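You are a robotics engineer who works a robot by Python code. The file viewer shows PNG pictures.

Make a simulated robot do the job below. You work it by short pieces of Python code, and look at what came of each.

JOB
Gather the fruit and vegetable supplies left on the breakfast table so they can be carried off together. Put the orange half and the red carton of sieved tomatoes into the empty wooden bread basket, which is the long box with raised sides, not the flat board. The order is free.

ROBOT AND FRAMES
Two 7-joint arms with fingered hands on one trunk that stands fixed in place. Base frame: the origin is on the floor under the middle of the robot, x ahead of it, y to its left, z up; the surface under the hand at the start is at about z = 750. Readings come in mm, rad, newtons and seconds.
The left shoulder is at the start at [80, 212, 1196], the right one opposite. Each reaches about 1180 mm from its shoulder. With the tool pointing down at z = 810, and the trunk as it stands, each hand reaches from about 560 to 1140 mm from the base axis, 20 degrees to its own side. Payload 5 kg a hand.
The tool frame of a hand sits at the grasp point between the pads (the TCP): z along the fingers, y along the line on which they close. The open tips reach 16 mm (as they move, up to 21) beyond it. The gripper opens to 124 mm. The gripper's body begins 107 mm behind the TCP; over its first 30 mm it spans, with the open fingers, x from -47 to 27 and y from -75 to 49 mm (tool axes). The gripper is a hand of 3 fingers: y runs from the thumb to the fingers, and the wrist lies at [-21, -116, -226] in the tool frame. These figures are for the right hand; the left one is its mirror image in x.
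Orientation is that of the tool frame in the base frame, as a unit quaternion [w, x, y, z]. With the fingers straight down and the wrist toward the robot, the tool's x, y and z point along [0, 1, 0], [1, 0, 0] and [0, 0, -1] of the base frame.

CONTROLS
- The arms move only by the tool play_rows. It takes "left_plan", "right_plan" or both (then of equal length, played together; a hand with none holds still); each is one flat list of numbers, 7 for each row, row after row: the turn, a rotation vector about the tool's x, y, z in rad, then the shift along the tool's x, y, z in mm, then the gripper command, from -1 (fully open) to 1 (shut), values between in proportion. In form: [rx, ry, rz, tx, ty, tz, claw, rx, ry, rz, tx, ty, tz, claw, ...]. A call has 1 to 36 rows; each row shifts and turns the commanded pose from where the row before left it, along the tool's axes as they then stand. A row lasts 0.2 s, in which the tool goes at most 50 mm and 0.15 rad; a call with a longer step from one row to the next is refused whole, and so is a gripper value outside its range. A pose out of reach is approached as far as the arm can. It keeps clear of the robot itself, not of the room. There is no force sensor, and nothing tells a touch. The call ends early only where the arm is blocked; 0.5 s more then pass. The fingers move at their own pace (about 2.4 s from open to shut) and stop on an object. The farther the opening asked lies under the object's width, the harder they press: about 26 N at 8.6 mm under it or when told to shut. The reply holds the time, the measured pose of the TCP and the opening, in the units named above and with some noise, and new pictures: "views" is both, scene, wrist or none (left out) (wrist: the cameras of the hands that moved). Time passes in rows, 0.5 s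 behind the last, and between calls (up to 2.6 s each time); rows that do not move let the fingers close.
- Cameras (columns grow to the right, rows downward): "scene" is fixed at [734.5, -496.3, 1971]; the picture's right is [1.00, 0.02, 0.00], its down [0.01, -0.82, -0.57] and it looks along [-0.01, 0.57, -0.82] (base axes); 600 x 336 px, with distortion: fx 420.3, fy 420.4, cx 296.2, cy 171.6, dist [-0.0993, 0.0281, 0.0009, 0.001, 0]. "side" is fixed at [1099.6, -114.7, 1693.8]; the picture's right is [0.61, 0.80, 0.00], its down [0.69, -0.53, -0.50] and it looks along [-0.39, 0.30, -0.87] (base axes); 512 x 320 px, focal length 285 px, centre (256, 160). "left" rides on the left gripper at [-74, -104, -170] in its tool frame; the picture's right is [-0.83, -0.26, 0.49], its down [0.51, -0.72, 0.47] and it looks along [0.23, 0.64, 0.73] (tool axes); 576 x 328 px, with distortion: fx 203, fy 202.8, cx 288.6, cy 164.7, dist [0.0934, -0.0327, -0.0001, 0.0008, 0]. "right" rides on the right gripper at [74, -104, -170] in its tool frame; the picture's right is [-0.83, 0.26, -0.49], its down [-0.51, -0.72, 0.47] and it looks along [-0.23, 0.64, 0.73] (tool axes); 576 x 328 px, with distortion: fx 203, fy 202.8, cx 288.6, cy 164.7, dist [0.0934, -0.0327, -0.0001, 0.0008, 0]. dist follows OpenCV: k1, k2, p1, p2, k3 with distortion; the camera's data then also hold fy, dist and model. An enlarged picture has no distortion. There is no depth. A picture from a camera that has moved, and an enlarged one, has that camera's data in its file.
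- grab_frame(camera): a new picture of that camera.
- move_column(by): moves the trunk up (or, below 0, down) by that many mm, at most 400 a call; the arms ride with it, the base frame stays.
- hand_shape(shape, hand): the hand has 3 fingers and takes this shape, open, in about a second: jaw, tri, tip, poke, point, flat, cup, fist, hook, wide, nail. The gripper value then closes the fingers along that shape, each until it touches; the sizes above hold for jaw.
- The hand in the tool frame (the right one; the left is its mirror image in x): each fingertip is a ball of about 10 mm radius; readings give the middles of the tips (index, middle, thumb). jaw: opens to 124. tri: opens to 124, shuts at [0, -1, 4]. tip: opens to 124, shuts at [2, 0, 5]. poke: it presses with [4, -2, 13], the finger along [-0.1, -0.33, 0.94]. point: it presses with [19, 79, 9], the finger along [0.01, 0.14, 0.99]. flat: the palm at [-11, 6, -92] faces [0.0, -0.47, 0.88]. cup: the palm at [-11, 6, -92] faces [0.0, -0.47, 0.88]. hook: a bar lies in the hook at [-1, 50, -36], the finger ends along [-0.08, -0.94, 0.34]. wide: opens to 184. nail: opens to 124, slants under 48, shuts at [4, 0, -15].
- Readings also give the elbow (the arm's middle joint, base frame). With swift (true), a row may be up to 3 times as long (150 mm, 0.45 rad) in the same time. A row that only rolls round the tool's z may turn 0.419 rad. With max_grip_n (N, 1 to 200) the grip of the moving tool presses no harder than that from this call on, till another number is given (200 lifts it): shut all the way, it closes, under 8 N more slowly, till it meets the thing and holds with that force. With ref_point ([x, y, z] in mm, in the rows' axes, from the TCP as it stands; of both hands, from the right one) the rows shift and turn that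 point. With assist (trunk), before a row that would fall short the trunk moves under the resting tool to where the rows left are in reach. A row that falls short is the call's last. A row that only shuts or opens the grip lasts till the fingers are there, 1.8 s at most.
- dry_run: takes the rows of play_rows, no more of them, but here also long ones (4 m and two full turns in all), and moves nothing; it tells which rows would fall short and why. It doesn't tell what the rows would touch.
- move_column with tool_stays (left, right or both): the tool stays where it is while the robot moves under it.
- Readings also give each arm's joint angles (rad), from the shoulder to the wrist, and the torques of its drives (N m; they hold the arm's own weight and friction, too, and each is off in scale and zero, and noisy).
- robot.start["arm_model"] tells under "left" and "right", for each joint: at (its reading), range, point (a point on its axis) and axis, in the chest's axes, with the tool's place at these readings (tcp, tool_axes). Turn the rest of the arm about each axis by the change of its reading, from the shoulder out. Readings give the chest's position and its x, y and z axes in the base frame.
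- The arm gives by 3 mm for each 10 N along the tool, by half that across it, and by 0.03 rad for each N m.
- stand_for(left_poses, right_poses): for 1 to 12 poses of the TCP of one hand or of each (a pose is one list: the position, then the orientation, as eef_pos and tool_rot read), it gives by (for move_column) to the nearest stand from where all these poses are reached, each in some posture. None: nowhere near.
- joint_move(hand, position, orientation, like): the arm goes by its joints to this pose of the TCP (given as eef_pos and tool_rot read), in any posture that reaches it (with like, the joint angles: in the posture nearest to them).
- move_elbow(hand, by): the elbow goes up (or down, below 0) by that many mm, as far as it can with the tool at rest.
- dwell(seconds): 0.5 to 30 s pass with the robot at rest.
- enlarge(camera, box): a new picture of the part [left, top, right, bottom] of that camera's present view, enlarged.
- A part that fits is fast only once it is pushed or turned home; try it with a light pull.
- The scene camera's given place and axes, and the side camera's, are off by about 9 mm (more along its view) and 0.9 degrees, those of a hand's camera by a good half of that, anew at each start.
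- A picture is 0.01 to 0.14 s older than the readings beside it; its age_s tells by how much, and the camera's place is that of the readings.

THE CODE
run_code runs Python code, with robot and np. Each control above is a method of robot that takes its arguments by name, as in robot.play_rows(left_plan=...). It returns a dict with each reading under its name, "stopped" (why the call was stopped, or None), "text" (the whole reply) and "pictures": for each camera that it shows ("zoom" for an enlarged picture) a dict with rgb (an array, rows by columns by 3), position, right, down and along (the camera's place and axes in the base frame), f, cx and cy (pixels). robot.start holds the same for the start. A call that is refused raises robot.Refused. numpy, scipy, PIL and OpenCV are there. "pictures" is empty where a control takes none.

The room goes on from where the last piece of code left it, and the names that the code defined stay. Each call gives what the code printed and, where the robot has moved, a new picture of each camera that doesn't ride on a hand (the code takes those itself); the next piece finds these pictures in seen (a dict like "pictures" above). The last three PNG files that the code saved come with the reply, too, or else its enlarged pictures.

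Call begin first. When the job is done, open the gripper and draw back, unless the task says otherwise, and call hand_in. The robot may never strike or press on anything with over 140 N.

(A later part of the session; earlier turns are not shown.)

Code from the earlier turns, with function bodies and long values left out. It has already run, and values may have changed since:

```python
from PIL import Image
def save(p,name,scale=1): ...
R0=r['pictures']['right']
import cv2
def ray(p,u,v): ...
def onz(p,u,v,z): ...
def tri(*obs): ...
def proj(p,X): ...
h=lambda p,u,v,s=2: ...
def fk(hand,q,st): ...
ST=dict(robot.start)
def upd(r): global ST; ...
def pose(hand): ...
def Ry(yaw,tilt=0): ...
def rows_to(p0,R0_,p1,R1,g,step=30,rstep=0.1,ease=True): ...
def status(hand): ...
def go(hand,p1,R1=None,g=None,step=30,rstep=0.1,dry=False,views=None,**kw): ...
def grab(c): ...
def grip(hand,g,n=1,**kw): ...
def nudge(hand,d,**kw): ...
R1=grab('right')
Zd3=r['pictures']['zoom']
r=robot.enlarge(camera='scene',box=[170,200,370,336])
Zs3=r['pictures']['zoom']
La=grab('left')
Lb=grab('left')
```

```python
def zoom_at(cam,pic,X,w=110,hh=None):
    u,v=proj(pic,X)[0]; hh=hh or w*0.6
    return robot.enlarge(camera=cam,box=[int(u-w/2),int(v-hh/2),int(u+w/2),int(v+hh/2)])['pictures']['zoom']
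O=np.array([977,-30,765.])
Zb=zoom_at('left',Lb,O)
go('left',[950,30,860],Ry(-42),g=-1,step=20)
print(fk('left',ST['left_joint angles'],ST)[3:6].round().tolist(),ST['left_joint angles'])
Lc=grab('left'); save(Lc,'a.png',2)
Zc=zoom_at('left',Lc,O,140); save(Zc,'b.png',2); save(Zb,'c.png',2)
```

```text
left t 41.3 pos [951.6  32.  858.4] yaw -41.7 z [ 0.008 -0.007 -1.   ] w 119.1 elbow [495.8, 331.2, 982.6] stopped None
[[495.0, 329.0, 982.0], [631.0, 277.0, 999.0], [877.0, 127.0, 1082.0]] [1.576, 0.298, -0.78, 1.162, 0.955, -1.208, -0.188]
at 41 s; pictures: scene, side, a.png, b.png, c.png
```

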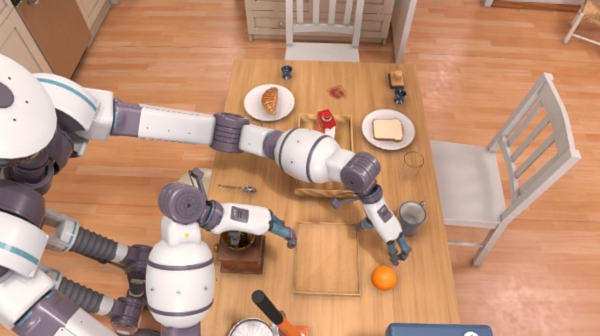

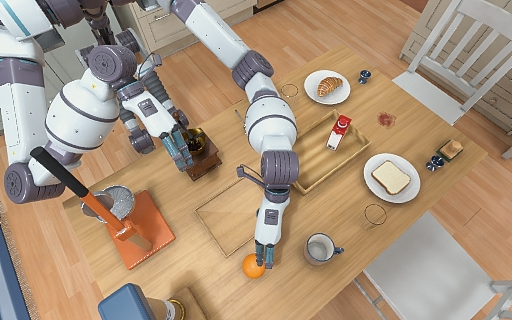

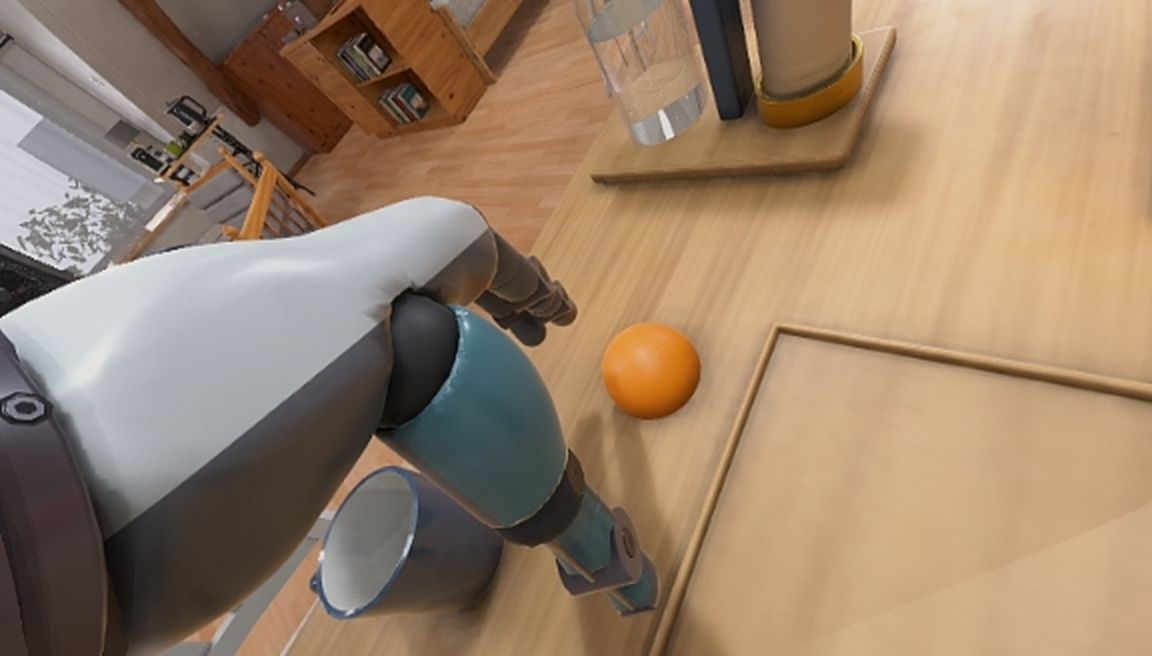

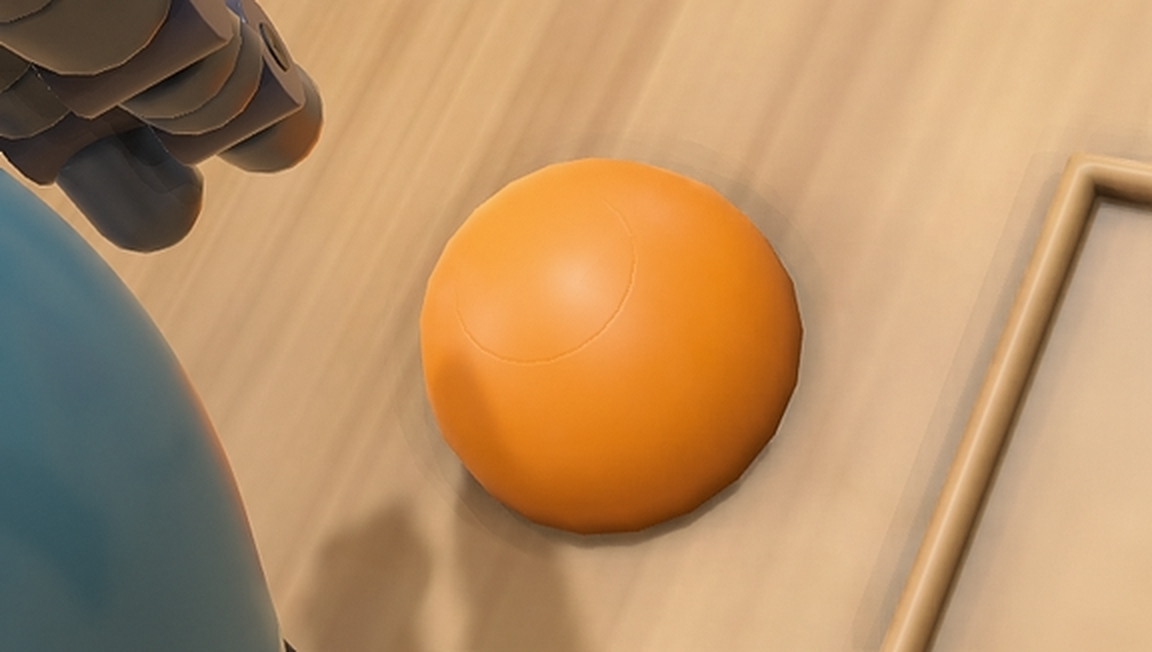

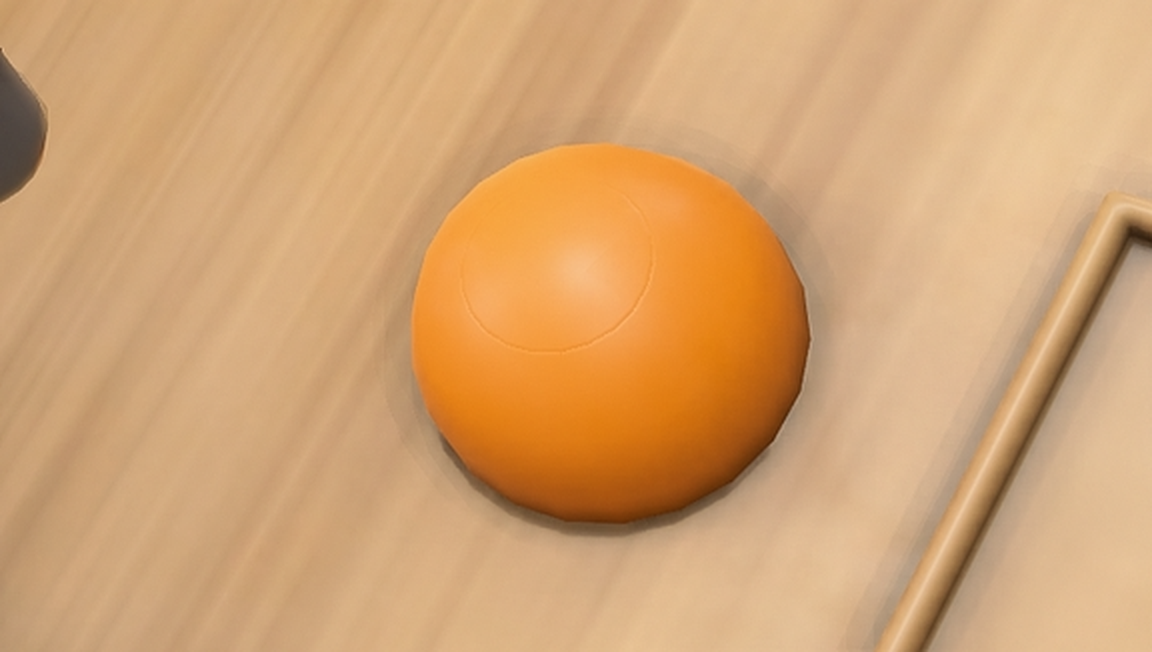

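```python
from scipy.optimize import least_squares
def outline(pic,X):
    hsv=cv2.cvtColor(pic['rgb'],cv2.COLOR_RGB2HSV)
    m=((hsv[...,1]>165)&(hsv[...,0]<24)&(hsv[...,0]>6)&(hsv[...,2]>90)).astype(np.uint8)
    cs,_=cv2.findContours(m,cv2.RETR_EXTERNAL,cv2.CHAIN_APPROX_NONE)
    u=proj(pic,X)[0]
    cs=[c for c in cs if len(c)>40]
    c=max(cs,key=lambda c:cv2.pointPolygonTest(cv2.convexHull(c),(float(u[0]),float(u[1])),True))
    return cv2.convexHull(c)[:,0].astype(float)
th=np.linspace(0,2*np.pi,60,endpoint=False);ph=np.linspace(0,np.pi/2,16)
U=np.array([[np.cos(a)*np.cos(b),np.sin(a)*np.cos(b),np.sin(b)] for a in th for b in ph])
DIR=np.stack([np.cos(th),np.sin(th)])[:,::2]
def fit(pics,z0=None,X=O):
    outs=[outline(p,X) for p in pics]
    def res(x):
        zz=x[2] if z0 is None else z0
        Pt=U*[x[3],x[3],x[4]]+[x[0],x[1],zz]; rr=[]
        for p,o in zip(pics,outs):
            s=np.linalg.norm(p['position']-X)/p['f']
            rr+=list(((proj(p,Pt)@DIR).max(0)-(o@DIR).max(0)-0.4)*s)
        return np.array(rr)
    s=least_squares(res,[X[0],X[1],750,38,38]); return s.x.round(1),round(float(np.sqrt(np.mean(s.fun**2))),2)
print(fit([La,Zb,Zc])); print(fit([Zb,Zc]))
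for p in [La,Zb,Zc,R0,R1]: print(fit([p],750))
print('board corner',tri(h(La,1027,246),h(Lb,807,347),h(Lc,776,324)))
```

```text
(array([977.6, -32. , 754.8,  37.5,  39. ]), 0.92)
(array([981.5, -34.5, 744.8,  38.6,  42.7]), 0.66)
(array([ 981. ,  -35.3, 6916.1,   37.9,   38.1]), 0.48)
(array([  979. ,   -33.9, -2949.6,    37.9,    42.8]), 0.13)
(array([ 978.8,  -32.1, 1983.2,   38. ,   41.6]), 0.19)
(array([ 981.1,  -30.8, 6916.1,   37.6,   37.8]), 0.29)
(array([  981.6,   -32.2, 16781.8,    37.9,    31.8]), 0.73)
board corner (array([902. , -85.2, 766.8]), [0.2, 0.4, 0.7])
at 41 s; pictures: none, as the robot has not moved
```

```python
YO=-45
Ro=Ry(YO)
C=np.array([979,-33,0.])-Ro[:,0]*1.0
go('left',[C[0],C[1],850],Ro,g=-0.65,step=20)
go('left',[C[0],C[1],805],Ro,step=12)
print(fk('left',ST['left_joint angles'],ST)[3:6].round().tolist(),ST['left_joint angles'],ST['left_joint torques'],ST['left_fingertips'])
Ld=grab('left'); save(Ld,'a.png',2)
Zd_=robot.enlarge(camera='left',box=[230,140,390,320])['pictures']['zoom']; save(Zd_,'b.png',2)
print(fit([Ld],750))
r=robot.enlarge(camera='side',box=[210,225,300,300]); save(r['pictures']['zoom'],'c.png',2)
```

```text
left t 42.8 pos [977.7 -33.3 851. ] yaw -45.3 z [-0.     0.006 -1.   ] w 102.8 elbow [519.8, 257.0, 1007.3] stopped None
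left t 44.3 pos [978.5 -35.1 805. ] yaw -44.6 z [-0.002 -0.005 -1.   ] w 103.1 elbow [516.5, 249.2, 992.1] stopped None
[[513.0, 251.0, 989.0], [651.0, 204.0, 984.0], [912.0, 63.0, 1029.0]] [1.607, 0.134, -0.798, 0.894, 0.944, -1.103, -0.314] [54.84, -3.31, 11.27, 14.34, 0.74, 1.29, 0.12] [[-7.6, 60.2, 5.5], [15.6, 61.6, 5.3], [0.0, -61.8, 4.2]]
(array([  971.8,   -36.3, 19248. ,    33.5,    54.9]), 1.94)
at 44 s; pictures: scene, side, a.png, b.png, c.png
```

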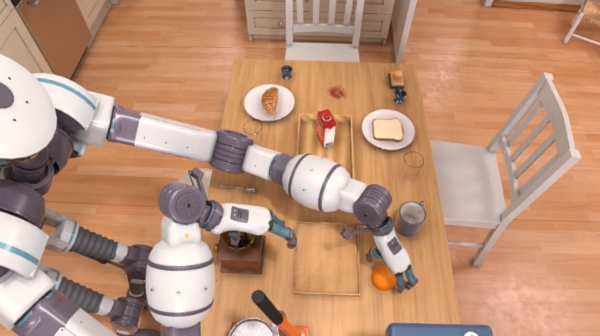

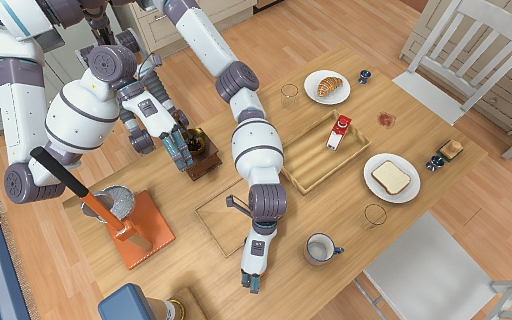

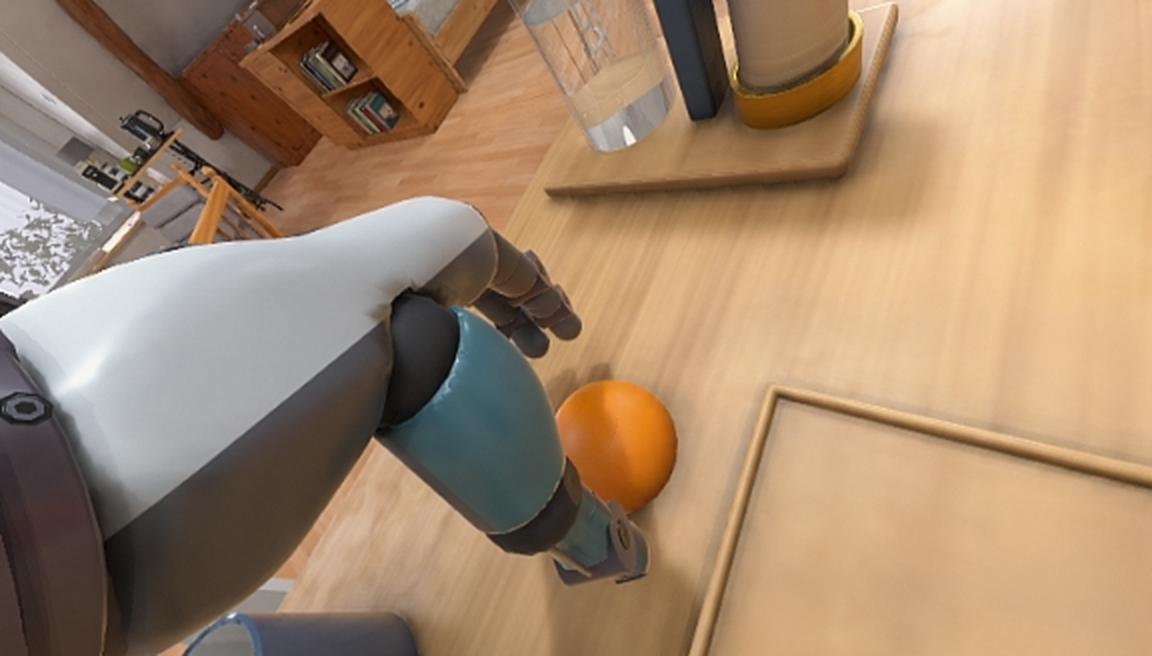

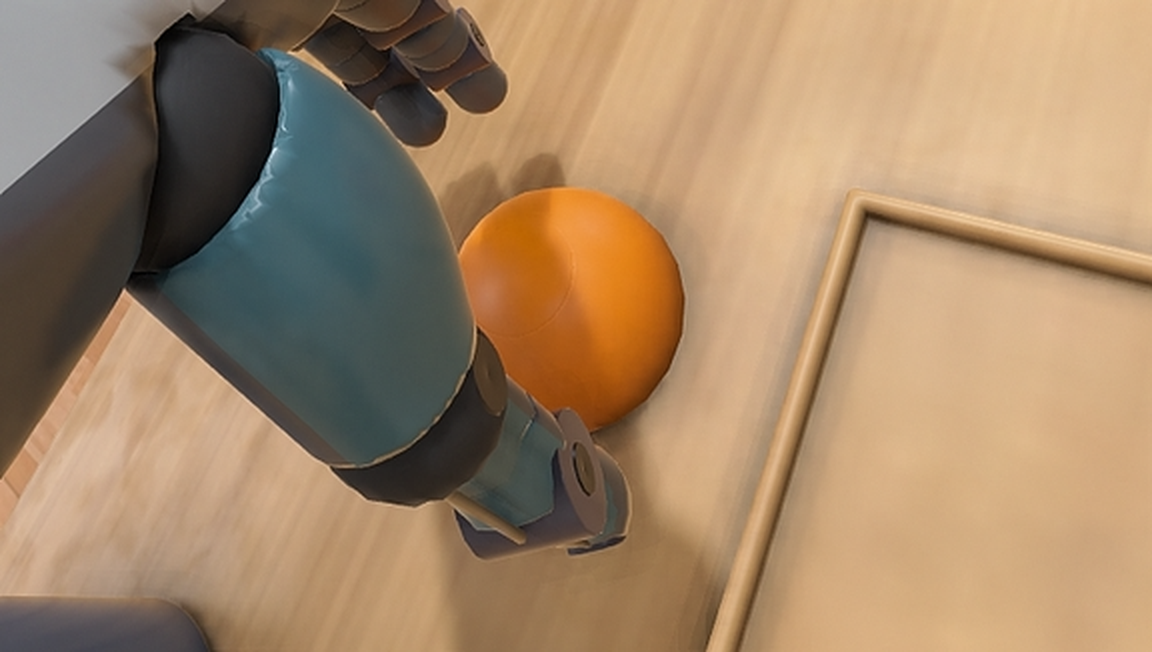

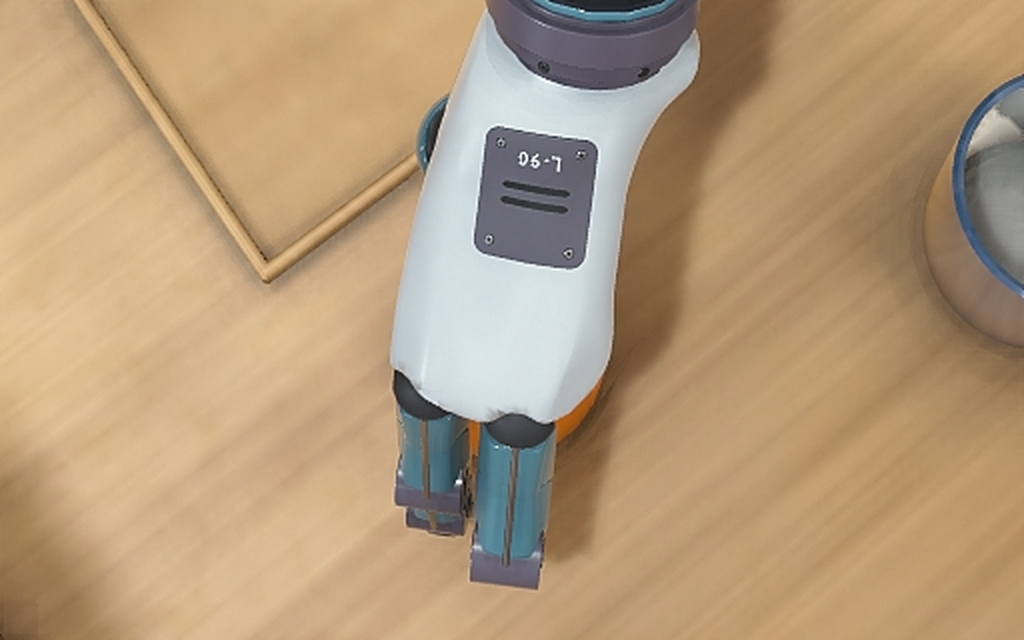

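```python
from PIL import ImageDraw
def overlay(pic,name,c=(979,-33,750),s=2):
    im=Image.fromarray(pic['rgb']).resize((pic['rgb'].shape[1]*s,pic['rgb'].shape[0]*s),Image.LANCZOS); d=ImageDraw.Draw(im)
    def hull(Pt,col):
        q=cv2.convexHull(((proj(pic,Pt)+.5)*s).astype(np.float32))[:,0]; d.line([tuple(x) for x in q]+[tuple(q[0])],fill=col)
    hull(U*38+np.array(c),'blue')
    p,R=pose('left')
    for t in np.array(ST['left_fingertips'])@R.T+p: hull(np.r_[U,-U]*10+t,'lime')
    im.save(name)
go('left',[C[0],C[1],774],Ro,step=8)
print(ST['left_joint torques'],ST['left_fingertips'])
Ze=robot.enlarge(camera='left',box=[220,140,380,310])['pictures']['zoom']; overlay(Ze,'a.png')
r=robot.enlarge(camera='scene',box=[345,240,435,305]); save(r['pictures']['zoom'],'b.png',2)
```

```text
left t 45.6 pos [977.8 -33.5 775.2] yaw -45.1 z [-0.003 -0.003 -1.   ] w 103.1 elbow [506.5, 249.2, 983.8] stopped None
[54.68, -2.34, 9.84, 13.87, 0.6, 1.27, 0.05] [[-7.6, 60.2, 5.5], [15.6, 61.6, 5.3], [0.0, -61.8, 4.2]]
at 46 s; pictures: scene, side, a.png, b.png
```

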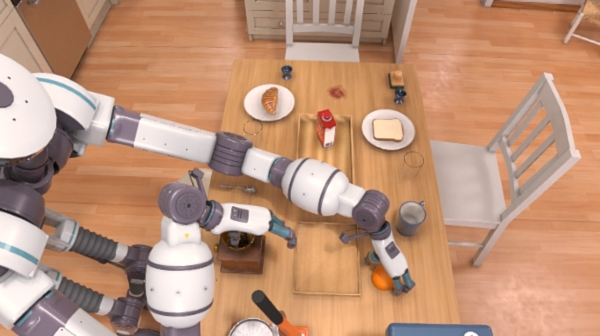

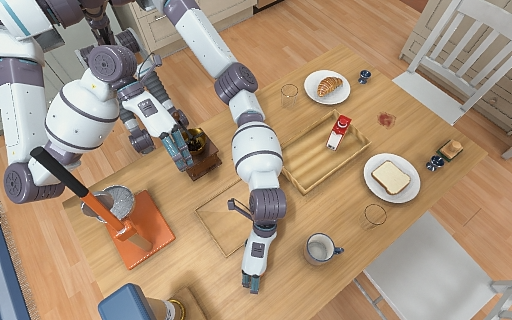

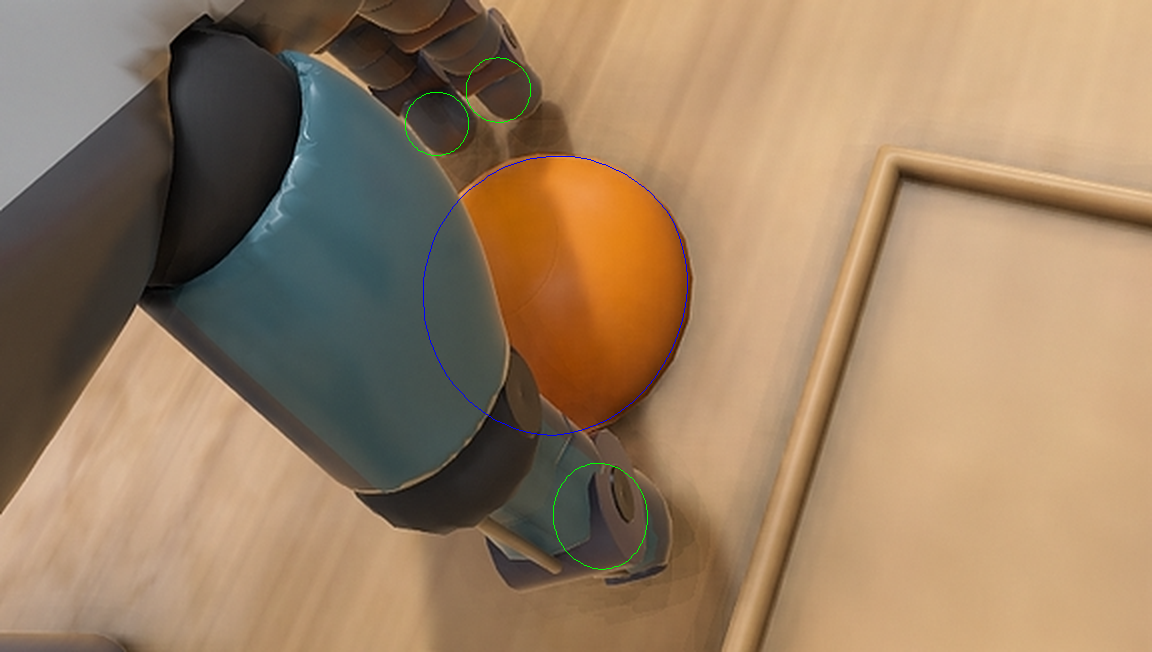

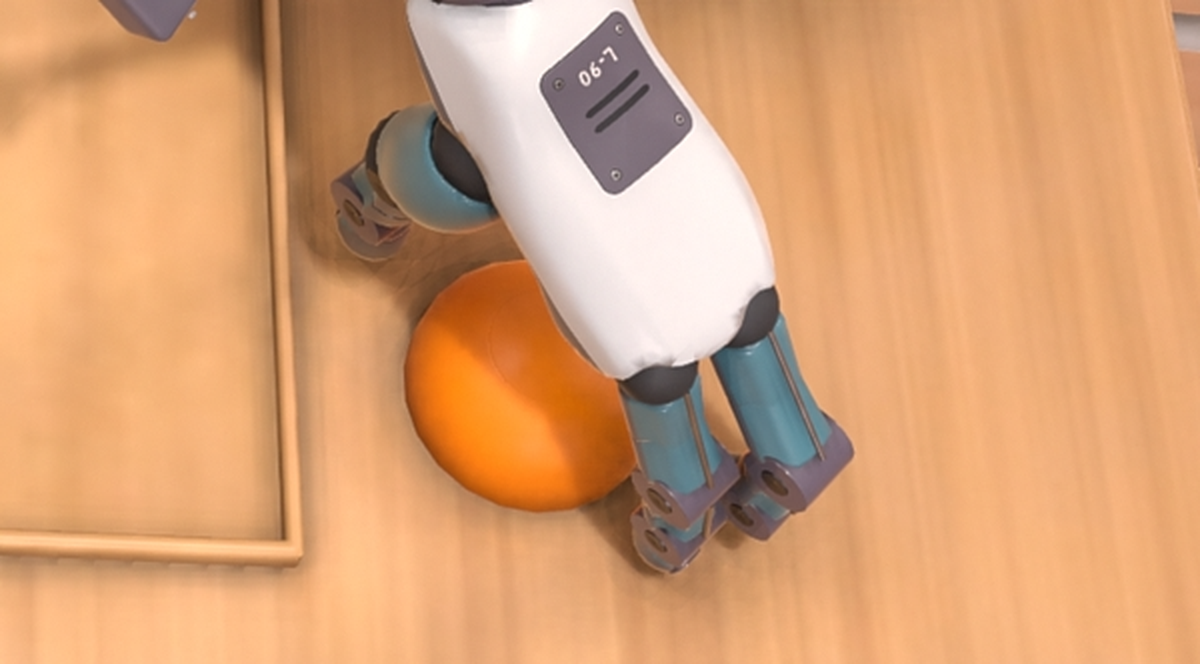

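```python
for i in range(5):
    nudge('left',[0,0,-2])
    if ST['left_joint torques'][0]<50.5: break
print(ST['left_fingertips'])
Ze=robot.enlarge(camera='left',box=[220,140,380,310])['pictures']['zoom']; overlay(Ze,'a.png')
r=robot.enlarge(camera='scene',box=[345,240,435,305]); save(r['pictures']['zoom'],'b.png',2)
```

```text
[978.2 -33.  772. ] [-0.003 -0.003 -1.   ] 103.1 [53.76, -3.61, 10.42, 12.83, 0.48, 1.41, 0.17] None
[978.6 -34.1 770. ] [-0.003 -0.003 -1.   ] 103.1 [54.32, -4.22, 11.23, 12.89, 0.48, 1.29, 0.08] None
[978.6 -33.8 767.5] [-0.003 -0.003 -1.   ] 103.1 [54.75, -2.8, 11.15, 13.44, 0.65, 1.12, 0.12] None
[977.9 -32.6 765.9] [-0.003 -0.003 -1.   ] 103.1 [54.79, -3.32, 10.96, 12.41, 0.57, 1.4, 0.03] None
[978.8 -33.3 765.8] [-0.002 -0.005 -1.   ] 103.2 [50.74, -3.93, 10.44, 10.98, 0.58, 0.86, 0.12] None
[[-7.6, 60.2, 5.5], [14.5, 61.2, 4.9], [0.0, -61.8, 4.2]]
at 48 s; pictures: scene, side, a.png, b.png
```

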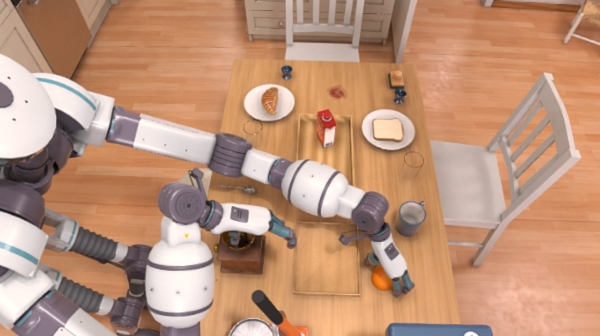

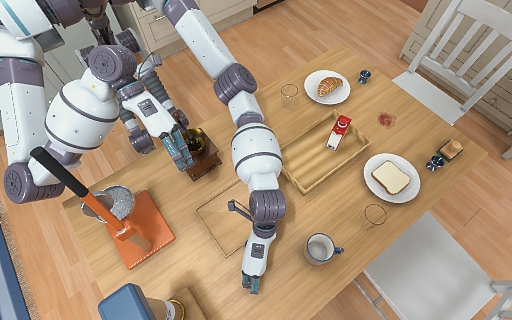

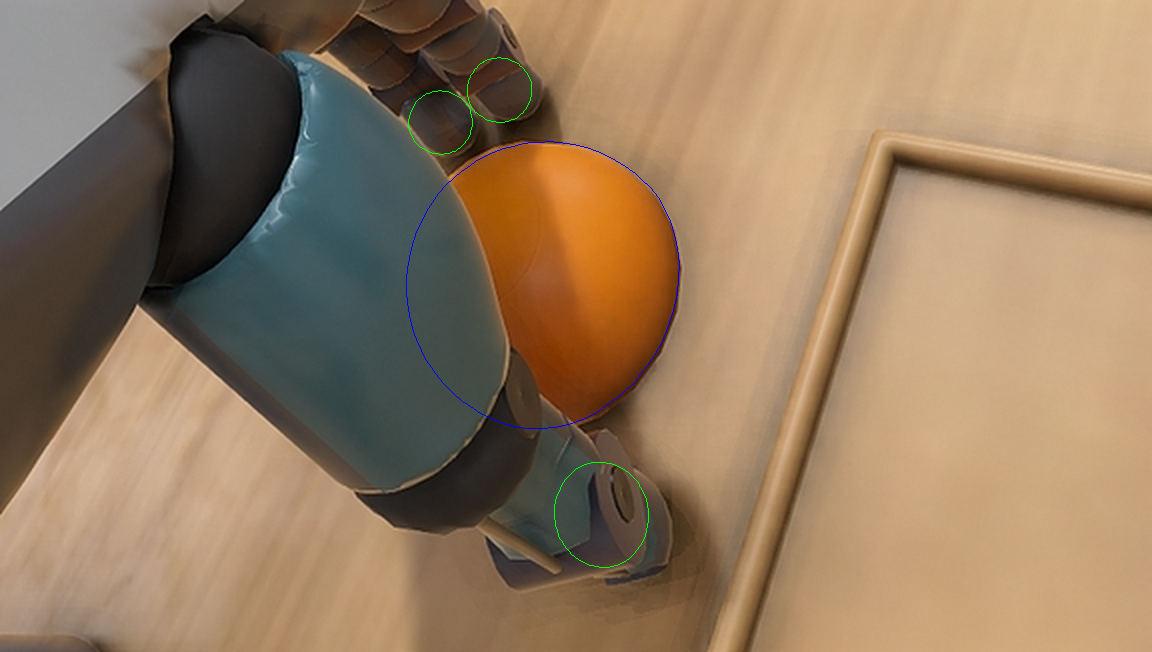

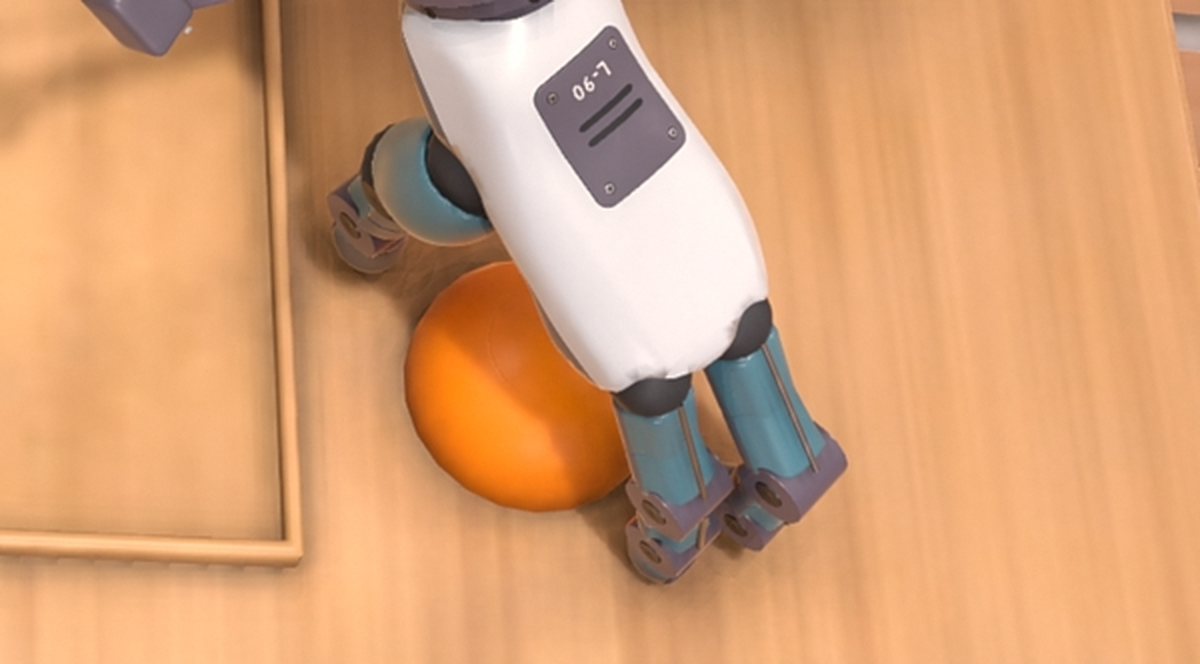

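```python
nudge('left',[0,0,2.5])
grip('left',-0.4,max_grip_n=10)
grip('left',1,n=3,max_grip_n=10)
print(ST['left_joint torques'])
Ze=robot.enlarge(camera='left',box=[220,140,380,310])['pictures']['zoom']; overlay(Ze,'a.png')
r=robot.enlarge(camera='scene',box=[345,240,435,305]); save(r['pictures']['zoom'],'b.png',2)
```

```text
[978.2 -34.5 766.8] [-0.003 -0.003 -1.   ] 102.7 [54.34, -4.38, 10.97, 13.02, 0.86, 1.08, 0.16] None
left t 50.3 pos [978.2 -34.4 766.8] yaw -45.1 z [-0.003 -0.003 -1.   ] w 87.4 elbow [507.0, 245.2, 977.9] stopped None
[[-7.1, 51.8, 4.7], [16.2, 52.8, 5.4], [-0.1, -54.4, 4.1]]
left t 52.0 pos [978.2 -34.5 766.5] yaw -45.1 z [-0.003 -0.003 -1.   ] w 66.4 elbow [507.0, 245.2, 977.9] stopped None
[[-8.7, 42.6, 4.8], [15.6, 42.7, 5.6], [0.0, -44.9, 3.5]]
[55.18, -3.84, 11.35, 13.39, 0.83, 1.36, 0.15]
at 52 s; pictures: scene, side, a.png, b.png
```

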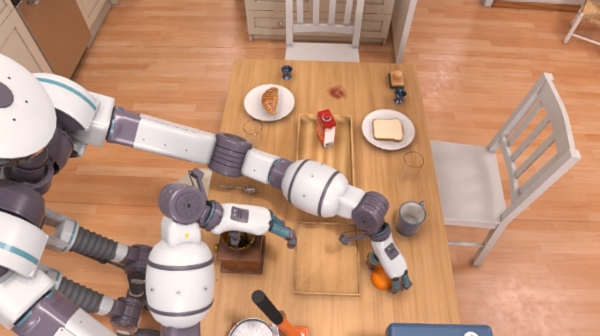

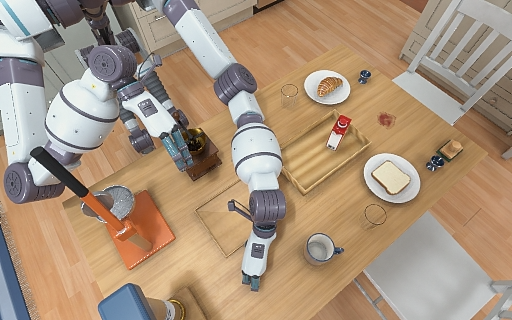

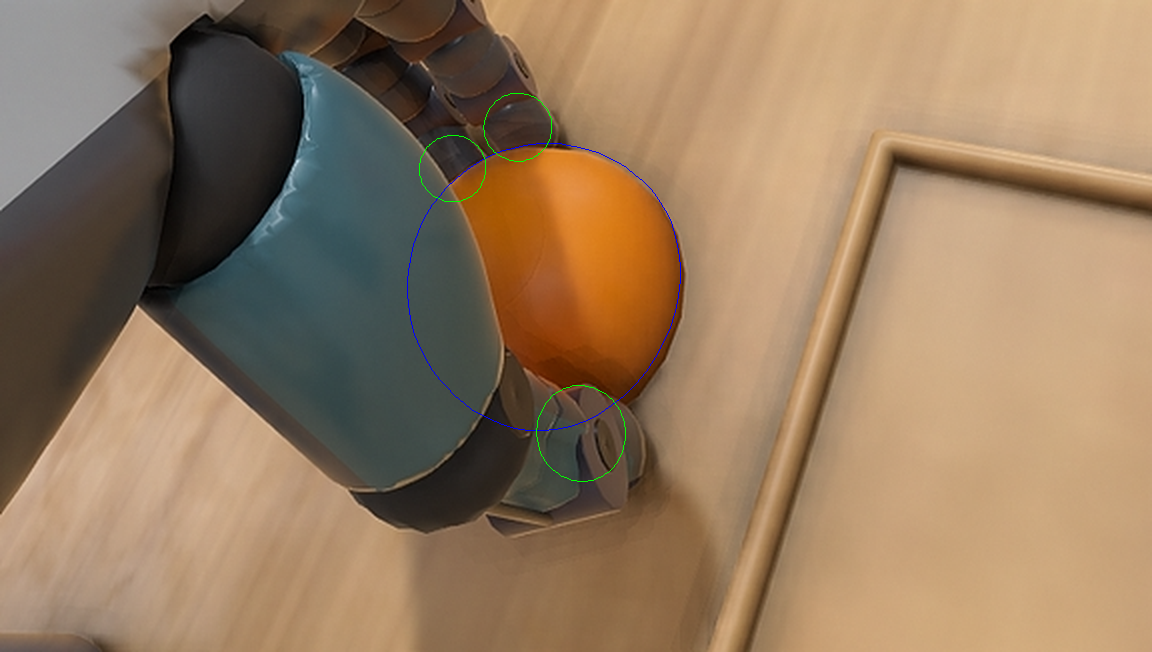

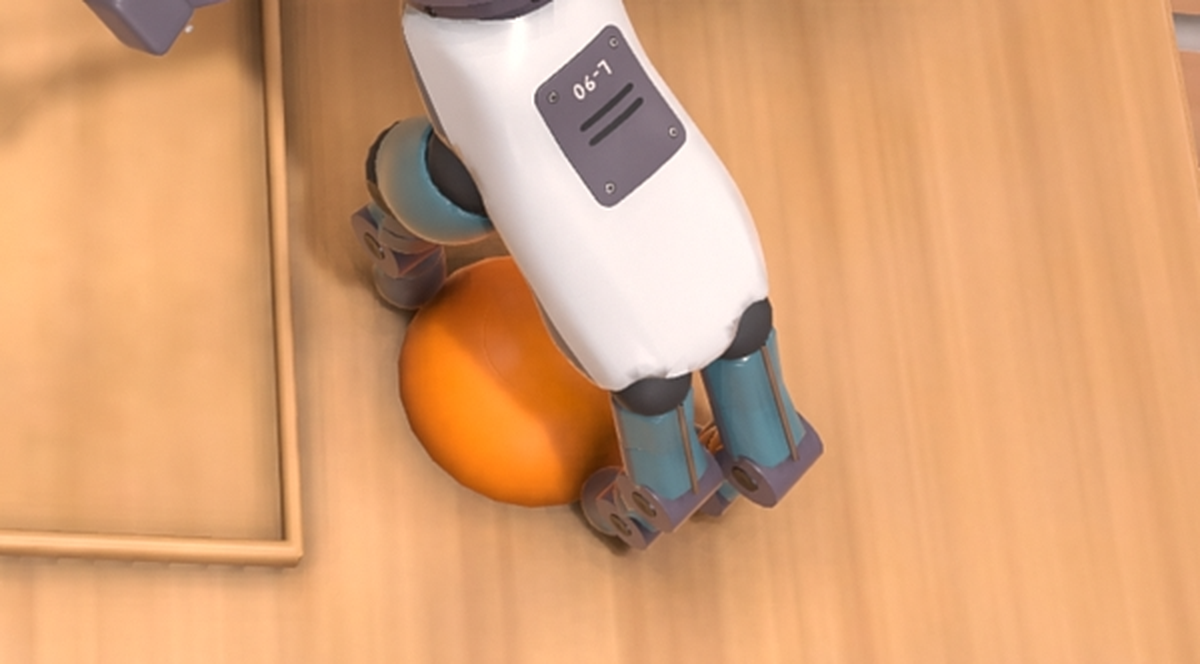

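```python
p,R=pose('left')
go('left',p+[0,0,12],R,step=3)
print(ST['left_fingertips'])
Zf=robot.enlarge(camera='left',box=[220,140,380,310])['pictures']['zoom']; overlay(Zf,'a.png',c=(978,-32,762))
upd(robot.dwell(seconds=2)); status('left')
Zg=robot.enlarge(camera='left',box=[220,140,380,310])['pictures']['zoom']; overlay(Zg,'b.png',c=(978,-32,762))
r=robot.enlarge(camera='scene',box=[345,240,435,305]); save(r['pictures']['zoom'],'c.png',2)
```

```text
left t 53.4 pos [978.1 -32.2 778.2] yaw -45.1 z [-0.003 -0.003 -1.   ] w 66.1 elbow [511.2, 248.2, 984.0] stopped None
[[-8.7, 42.6, 4.8], [15.6, 42.7, 5.6], [-0.6, -46.8, 4.0]]
left t 55.4 pos [978.1 -32.2 778.5] yaw -45.1 z [-0.003 -0.003 -1.   ] w 66.2 elbow [509.6, 248.4, 983.4] stopped None
at 55 s; pictures: scene, side, a.png, b.png, c.png
```

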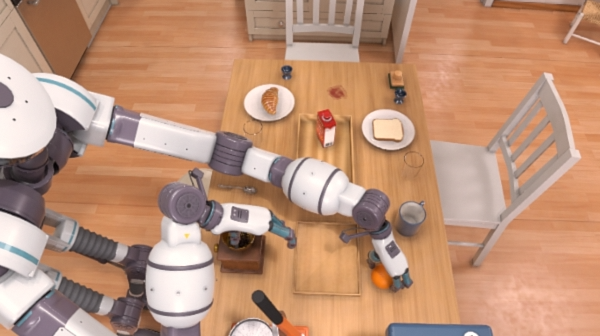

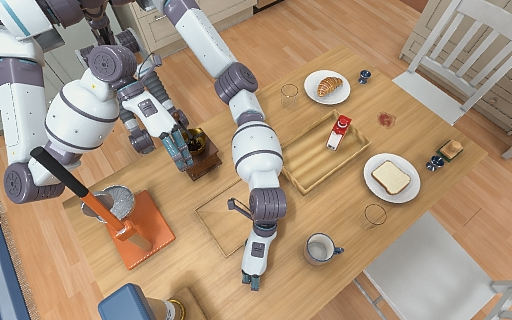

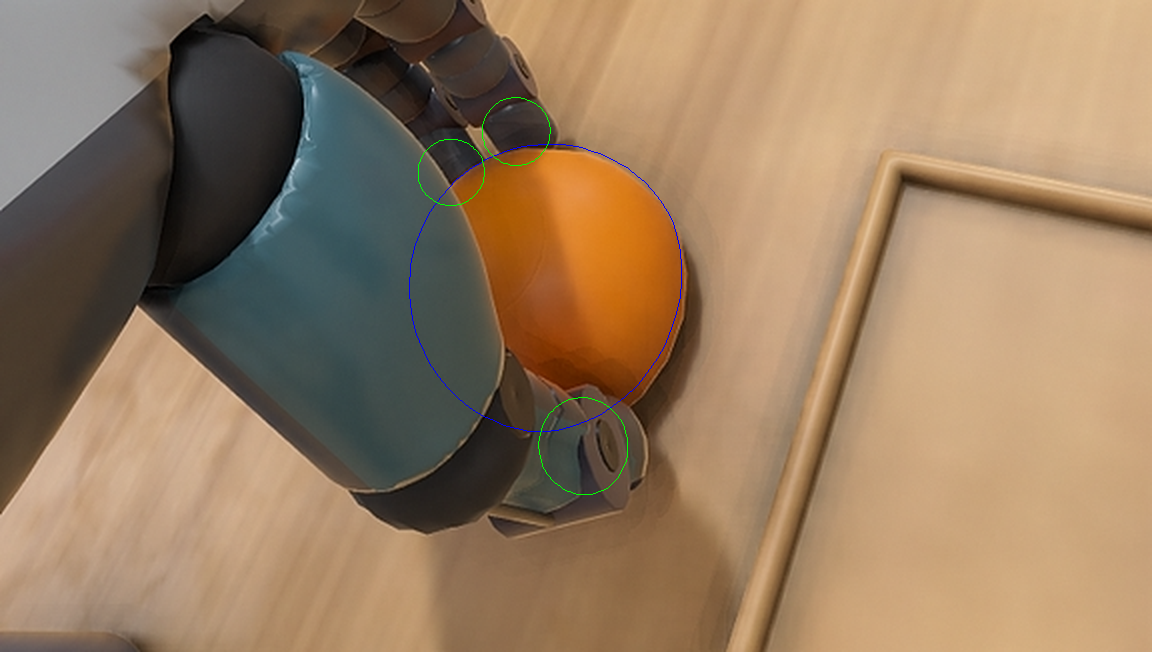

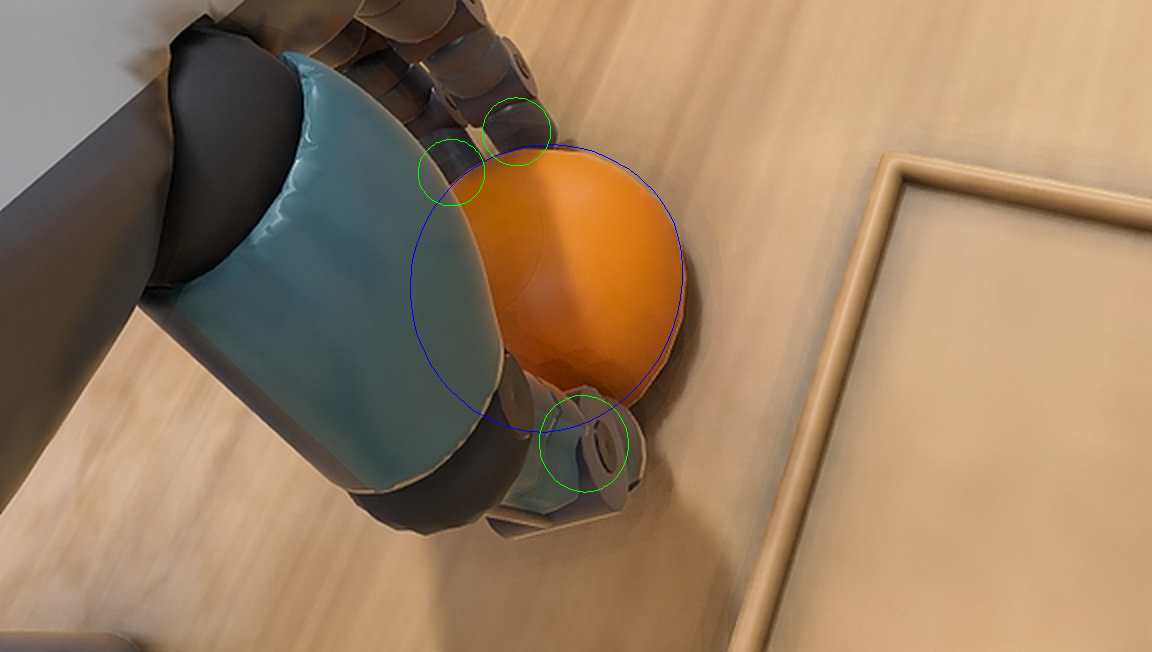

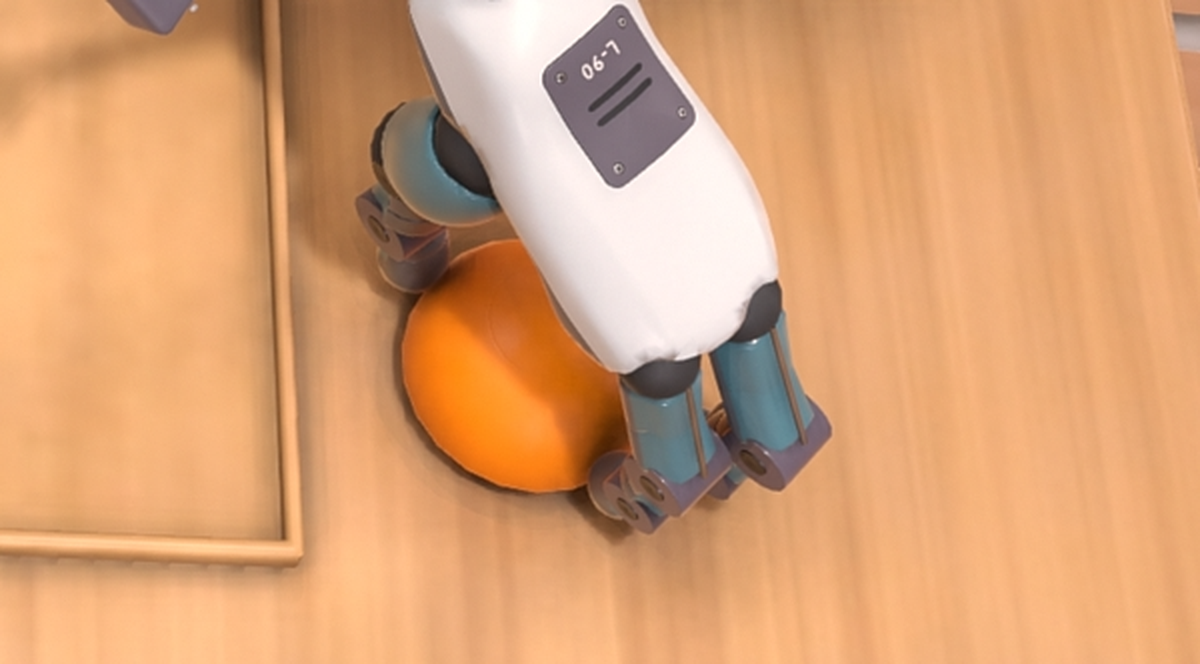

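```python
go('left',[978,-32,835],Ro,step=10)
go('left',[880,130,840],Ry(-28),step=18)
print(fk('left',ST['left_joint angles'],ST)[3:6].round().tolist())
if ST['left_grip_width']>62:
    go('left',[801,340,840],Ry(-5),step=18)
    print(fk('left',ST['left_joint angles'],ST)[3:6].round().tolist())
Lh=grab('left'); save(Lh,'a.png',2)
r=robot.enlarge(camera='side',box=[250,90,390,210]); save(r['pictures']['zoom'],'b.png',2)
```

```text
left t 57.2 pos [976.8 -33.5 835. ] yaw -45.2 z [-0.     0.006 -1.   ] w 65.8 elbow [518.5, 256.4, 1003.1] stopped None
left t 60.0 pos [882.8 131.  837.6] yaw -28.0 z [ 0.002 -0.003 -1.   ] w 66.4 elbow [427.7, 422.6, 941.4] stopped None
[[426.0, 425.0, 941.0], [558.0, 367.0, 966.0], [790.0, 204.0, 1064.0]]
left t 63.0 pos [800.3 337.9 841.9] yaw -5.3 z [ 0.001 -0.001 -1.   ] w 66.4 elbow [302.0, 561.3, 952.4] stopped None
[[304.0, 560.0, 952.0], [441.0, 516.0, 977.0], [688.0, 371.0, 1067.0]]
at 63 s; pictures: scene, side, a.png, b.png
```

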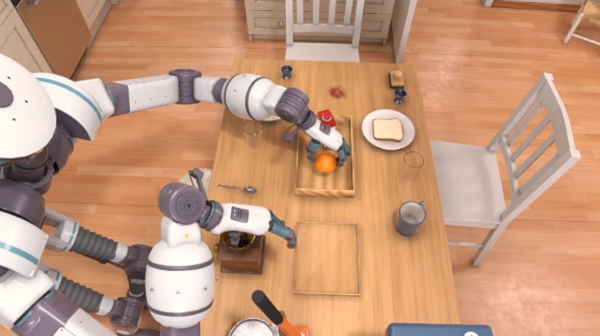

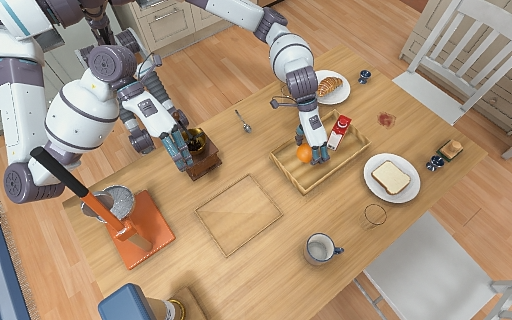

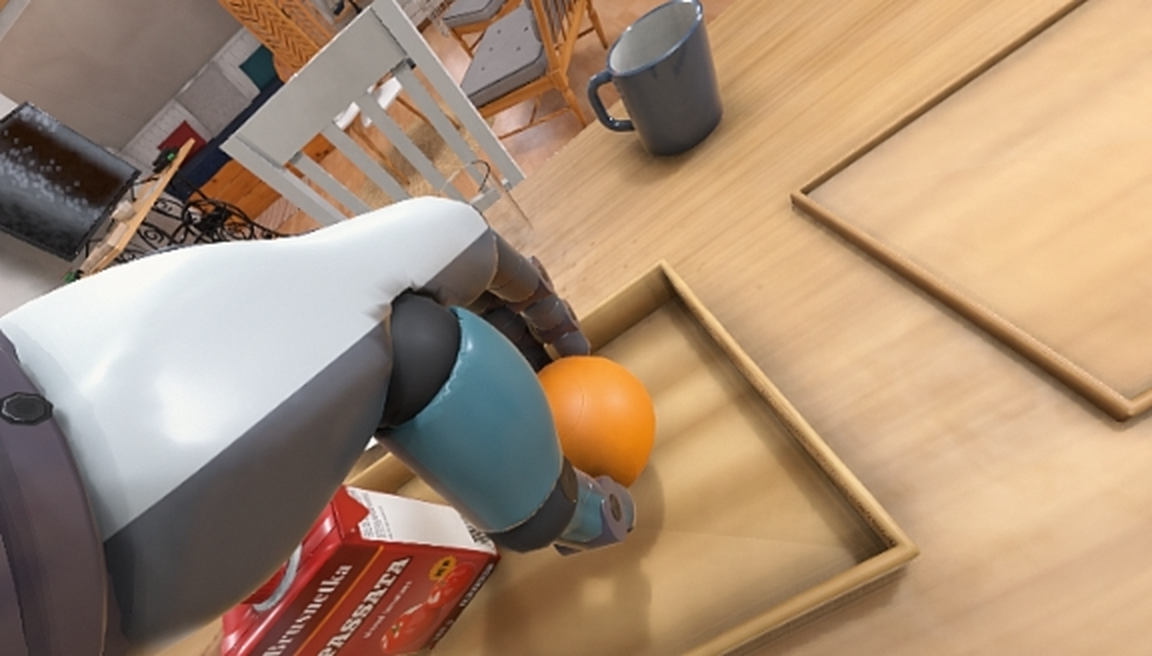

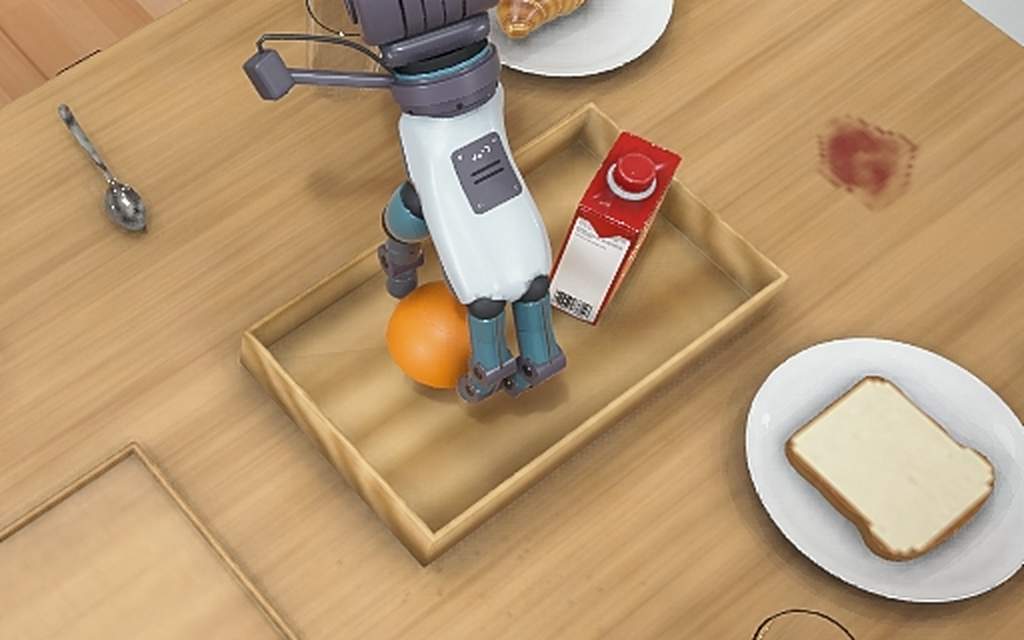

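```python
go('left',[798,340,805],Ry(-5),step=12)
F=fk('left',ST['left_joint angles'],ST); print(F[3:6].round().tolist())
def gap(F):
    seg=F[3]+np.linspace(0,1,50)[:,None]*(F[5]-F[3]); rim=np.stack([540+37*np.cos(th),477+37*np.sin(th),842+0*th],1)
    return np.linalg.norm(seg[:,None]-rim[None],axis=2).min()
print('axis to glass',gap(F))
if gap(F)>115:
    go('left',[798,340,778],Ry(-5),step=8)
    F=fk('left',ST['left_joint angles'],ST); print('axis to glass',gap(F),ST['left_joint torques'])
Li=grab('left'); save(Li,'a.png',2)
r=robot.enlarge(camera='scene',box=[220,85,380,205]); save(r['pictures']['zoom'],'b.png',2)
```

```text
left t 64.4 pos [797.1 342.3 804.5] yaw -4.8 z [ 0.002  0.007 -1.   ] w 66.4 elbow [292.8, 556.7, 941.7] stopped None
[[292.0, 558.0, 941.0], [430.0, 515.0, 957.0], [684.0, 371.0, 1032.0]]
axis to glass 143.866539622004
left t 65.9 pos [798.7 339.1 779.6] yaw -4.8 z [ 0.001 -0.004 -1.   ] w 66.4 elbow [286.7, 553.1, 929.4] stopped None
axis to glass 127.31055658482636 [34.77, 16.71, 18.42, 10.43, -0.36, 1.55, 0.14]
at 66 s; pictures: scene, side, a.png, b.png
```

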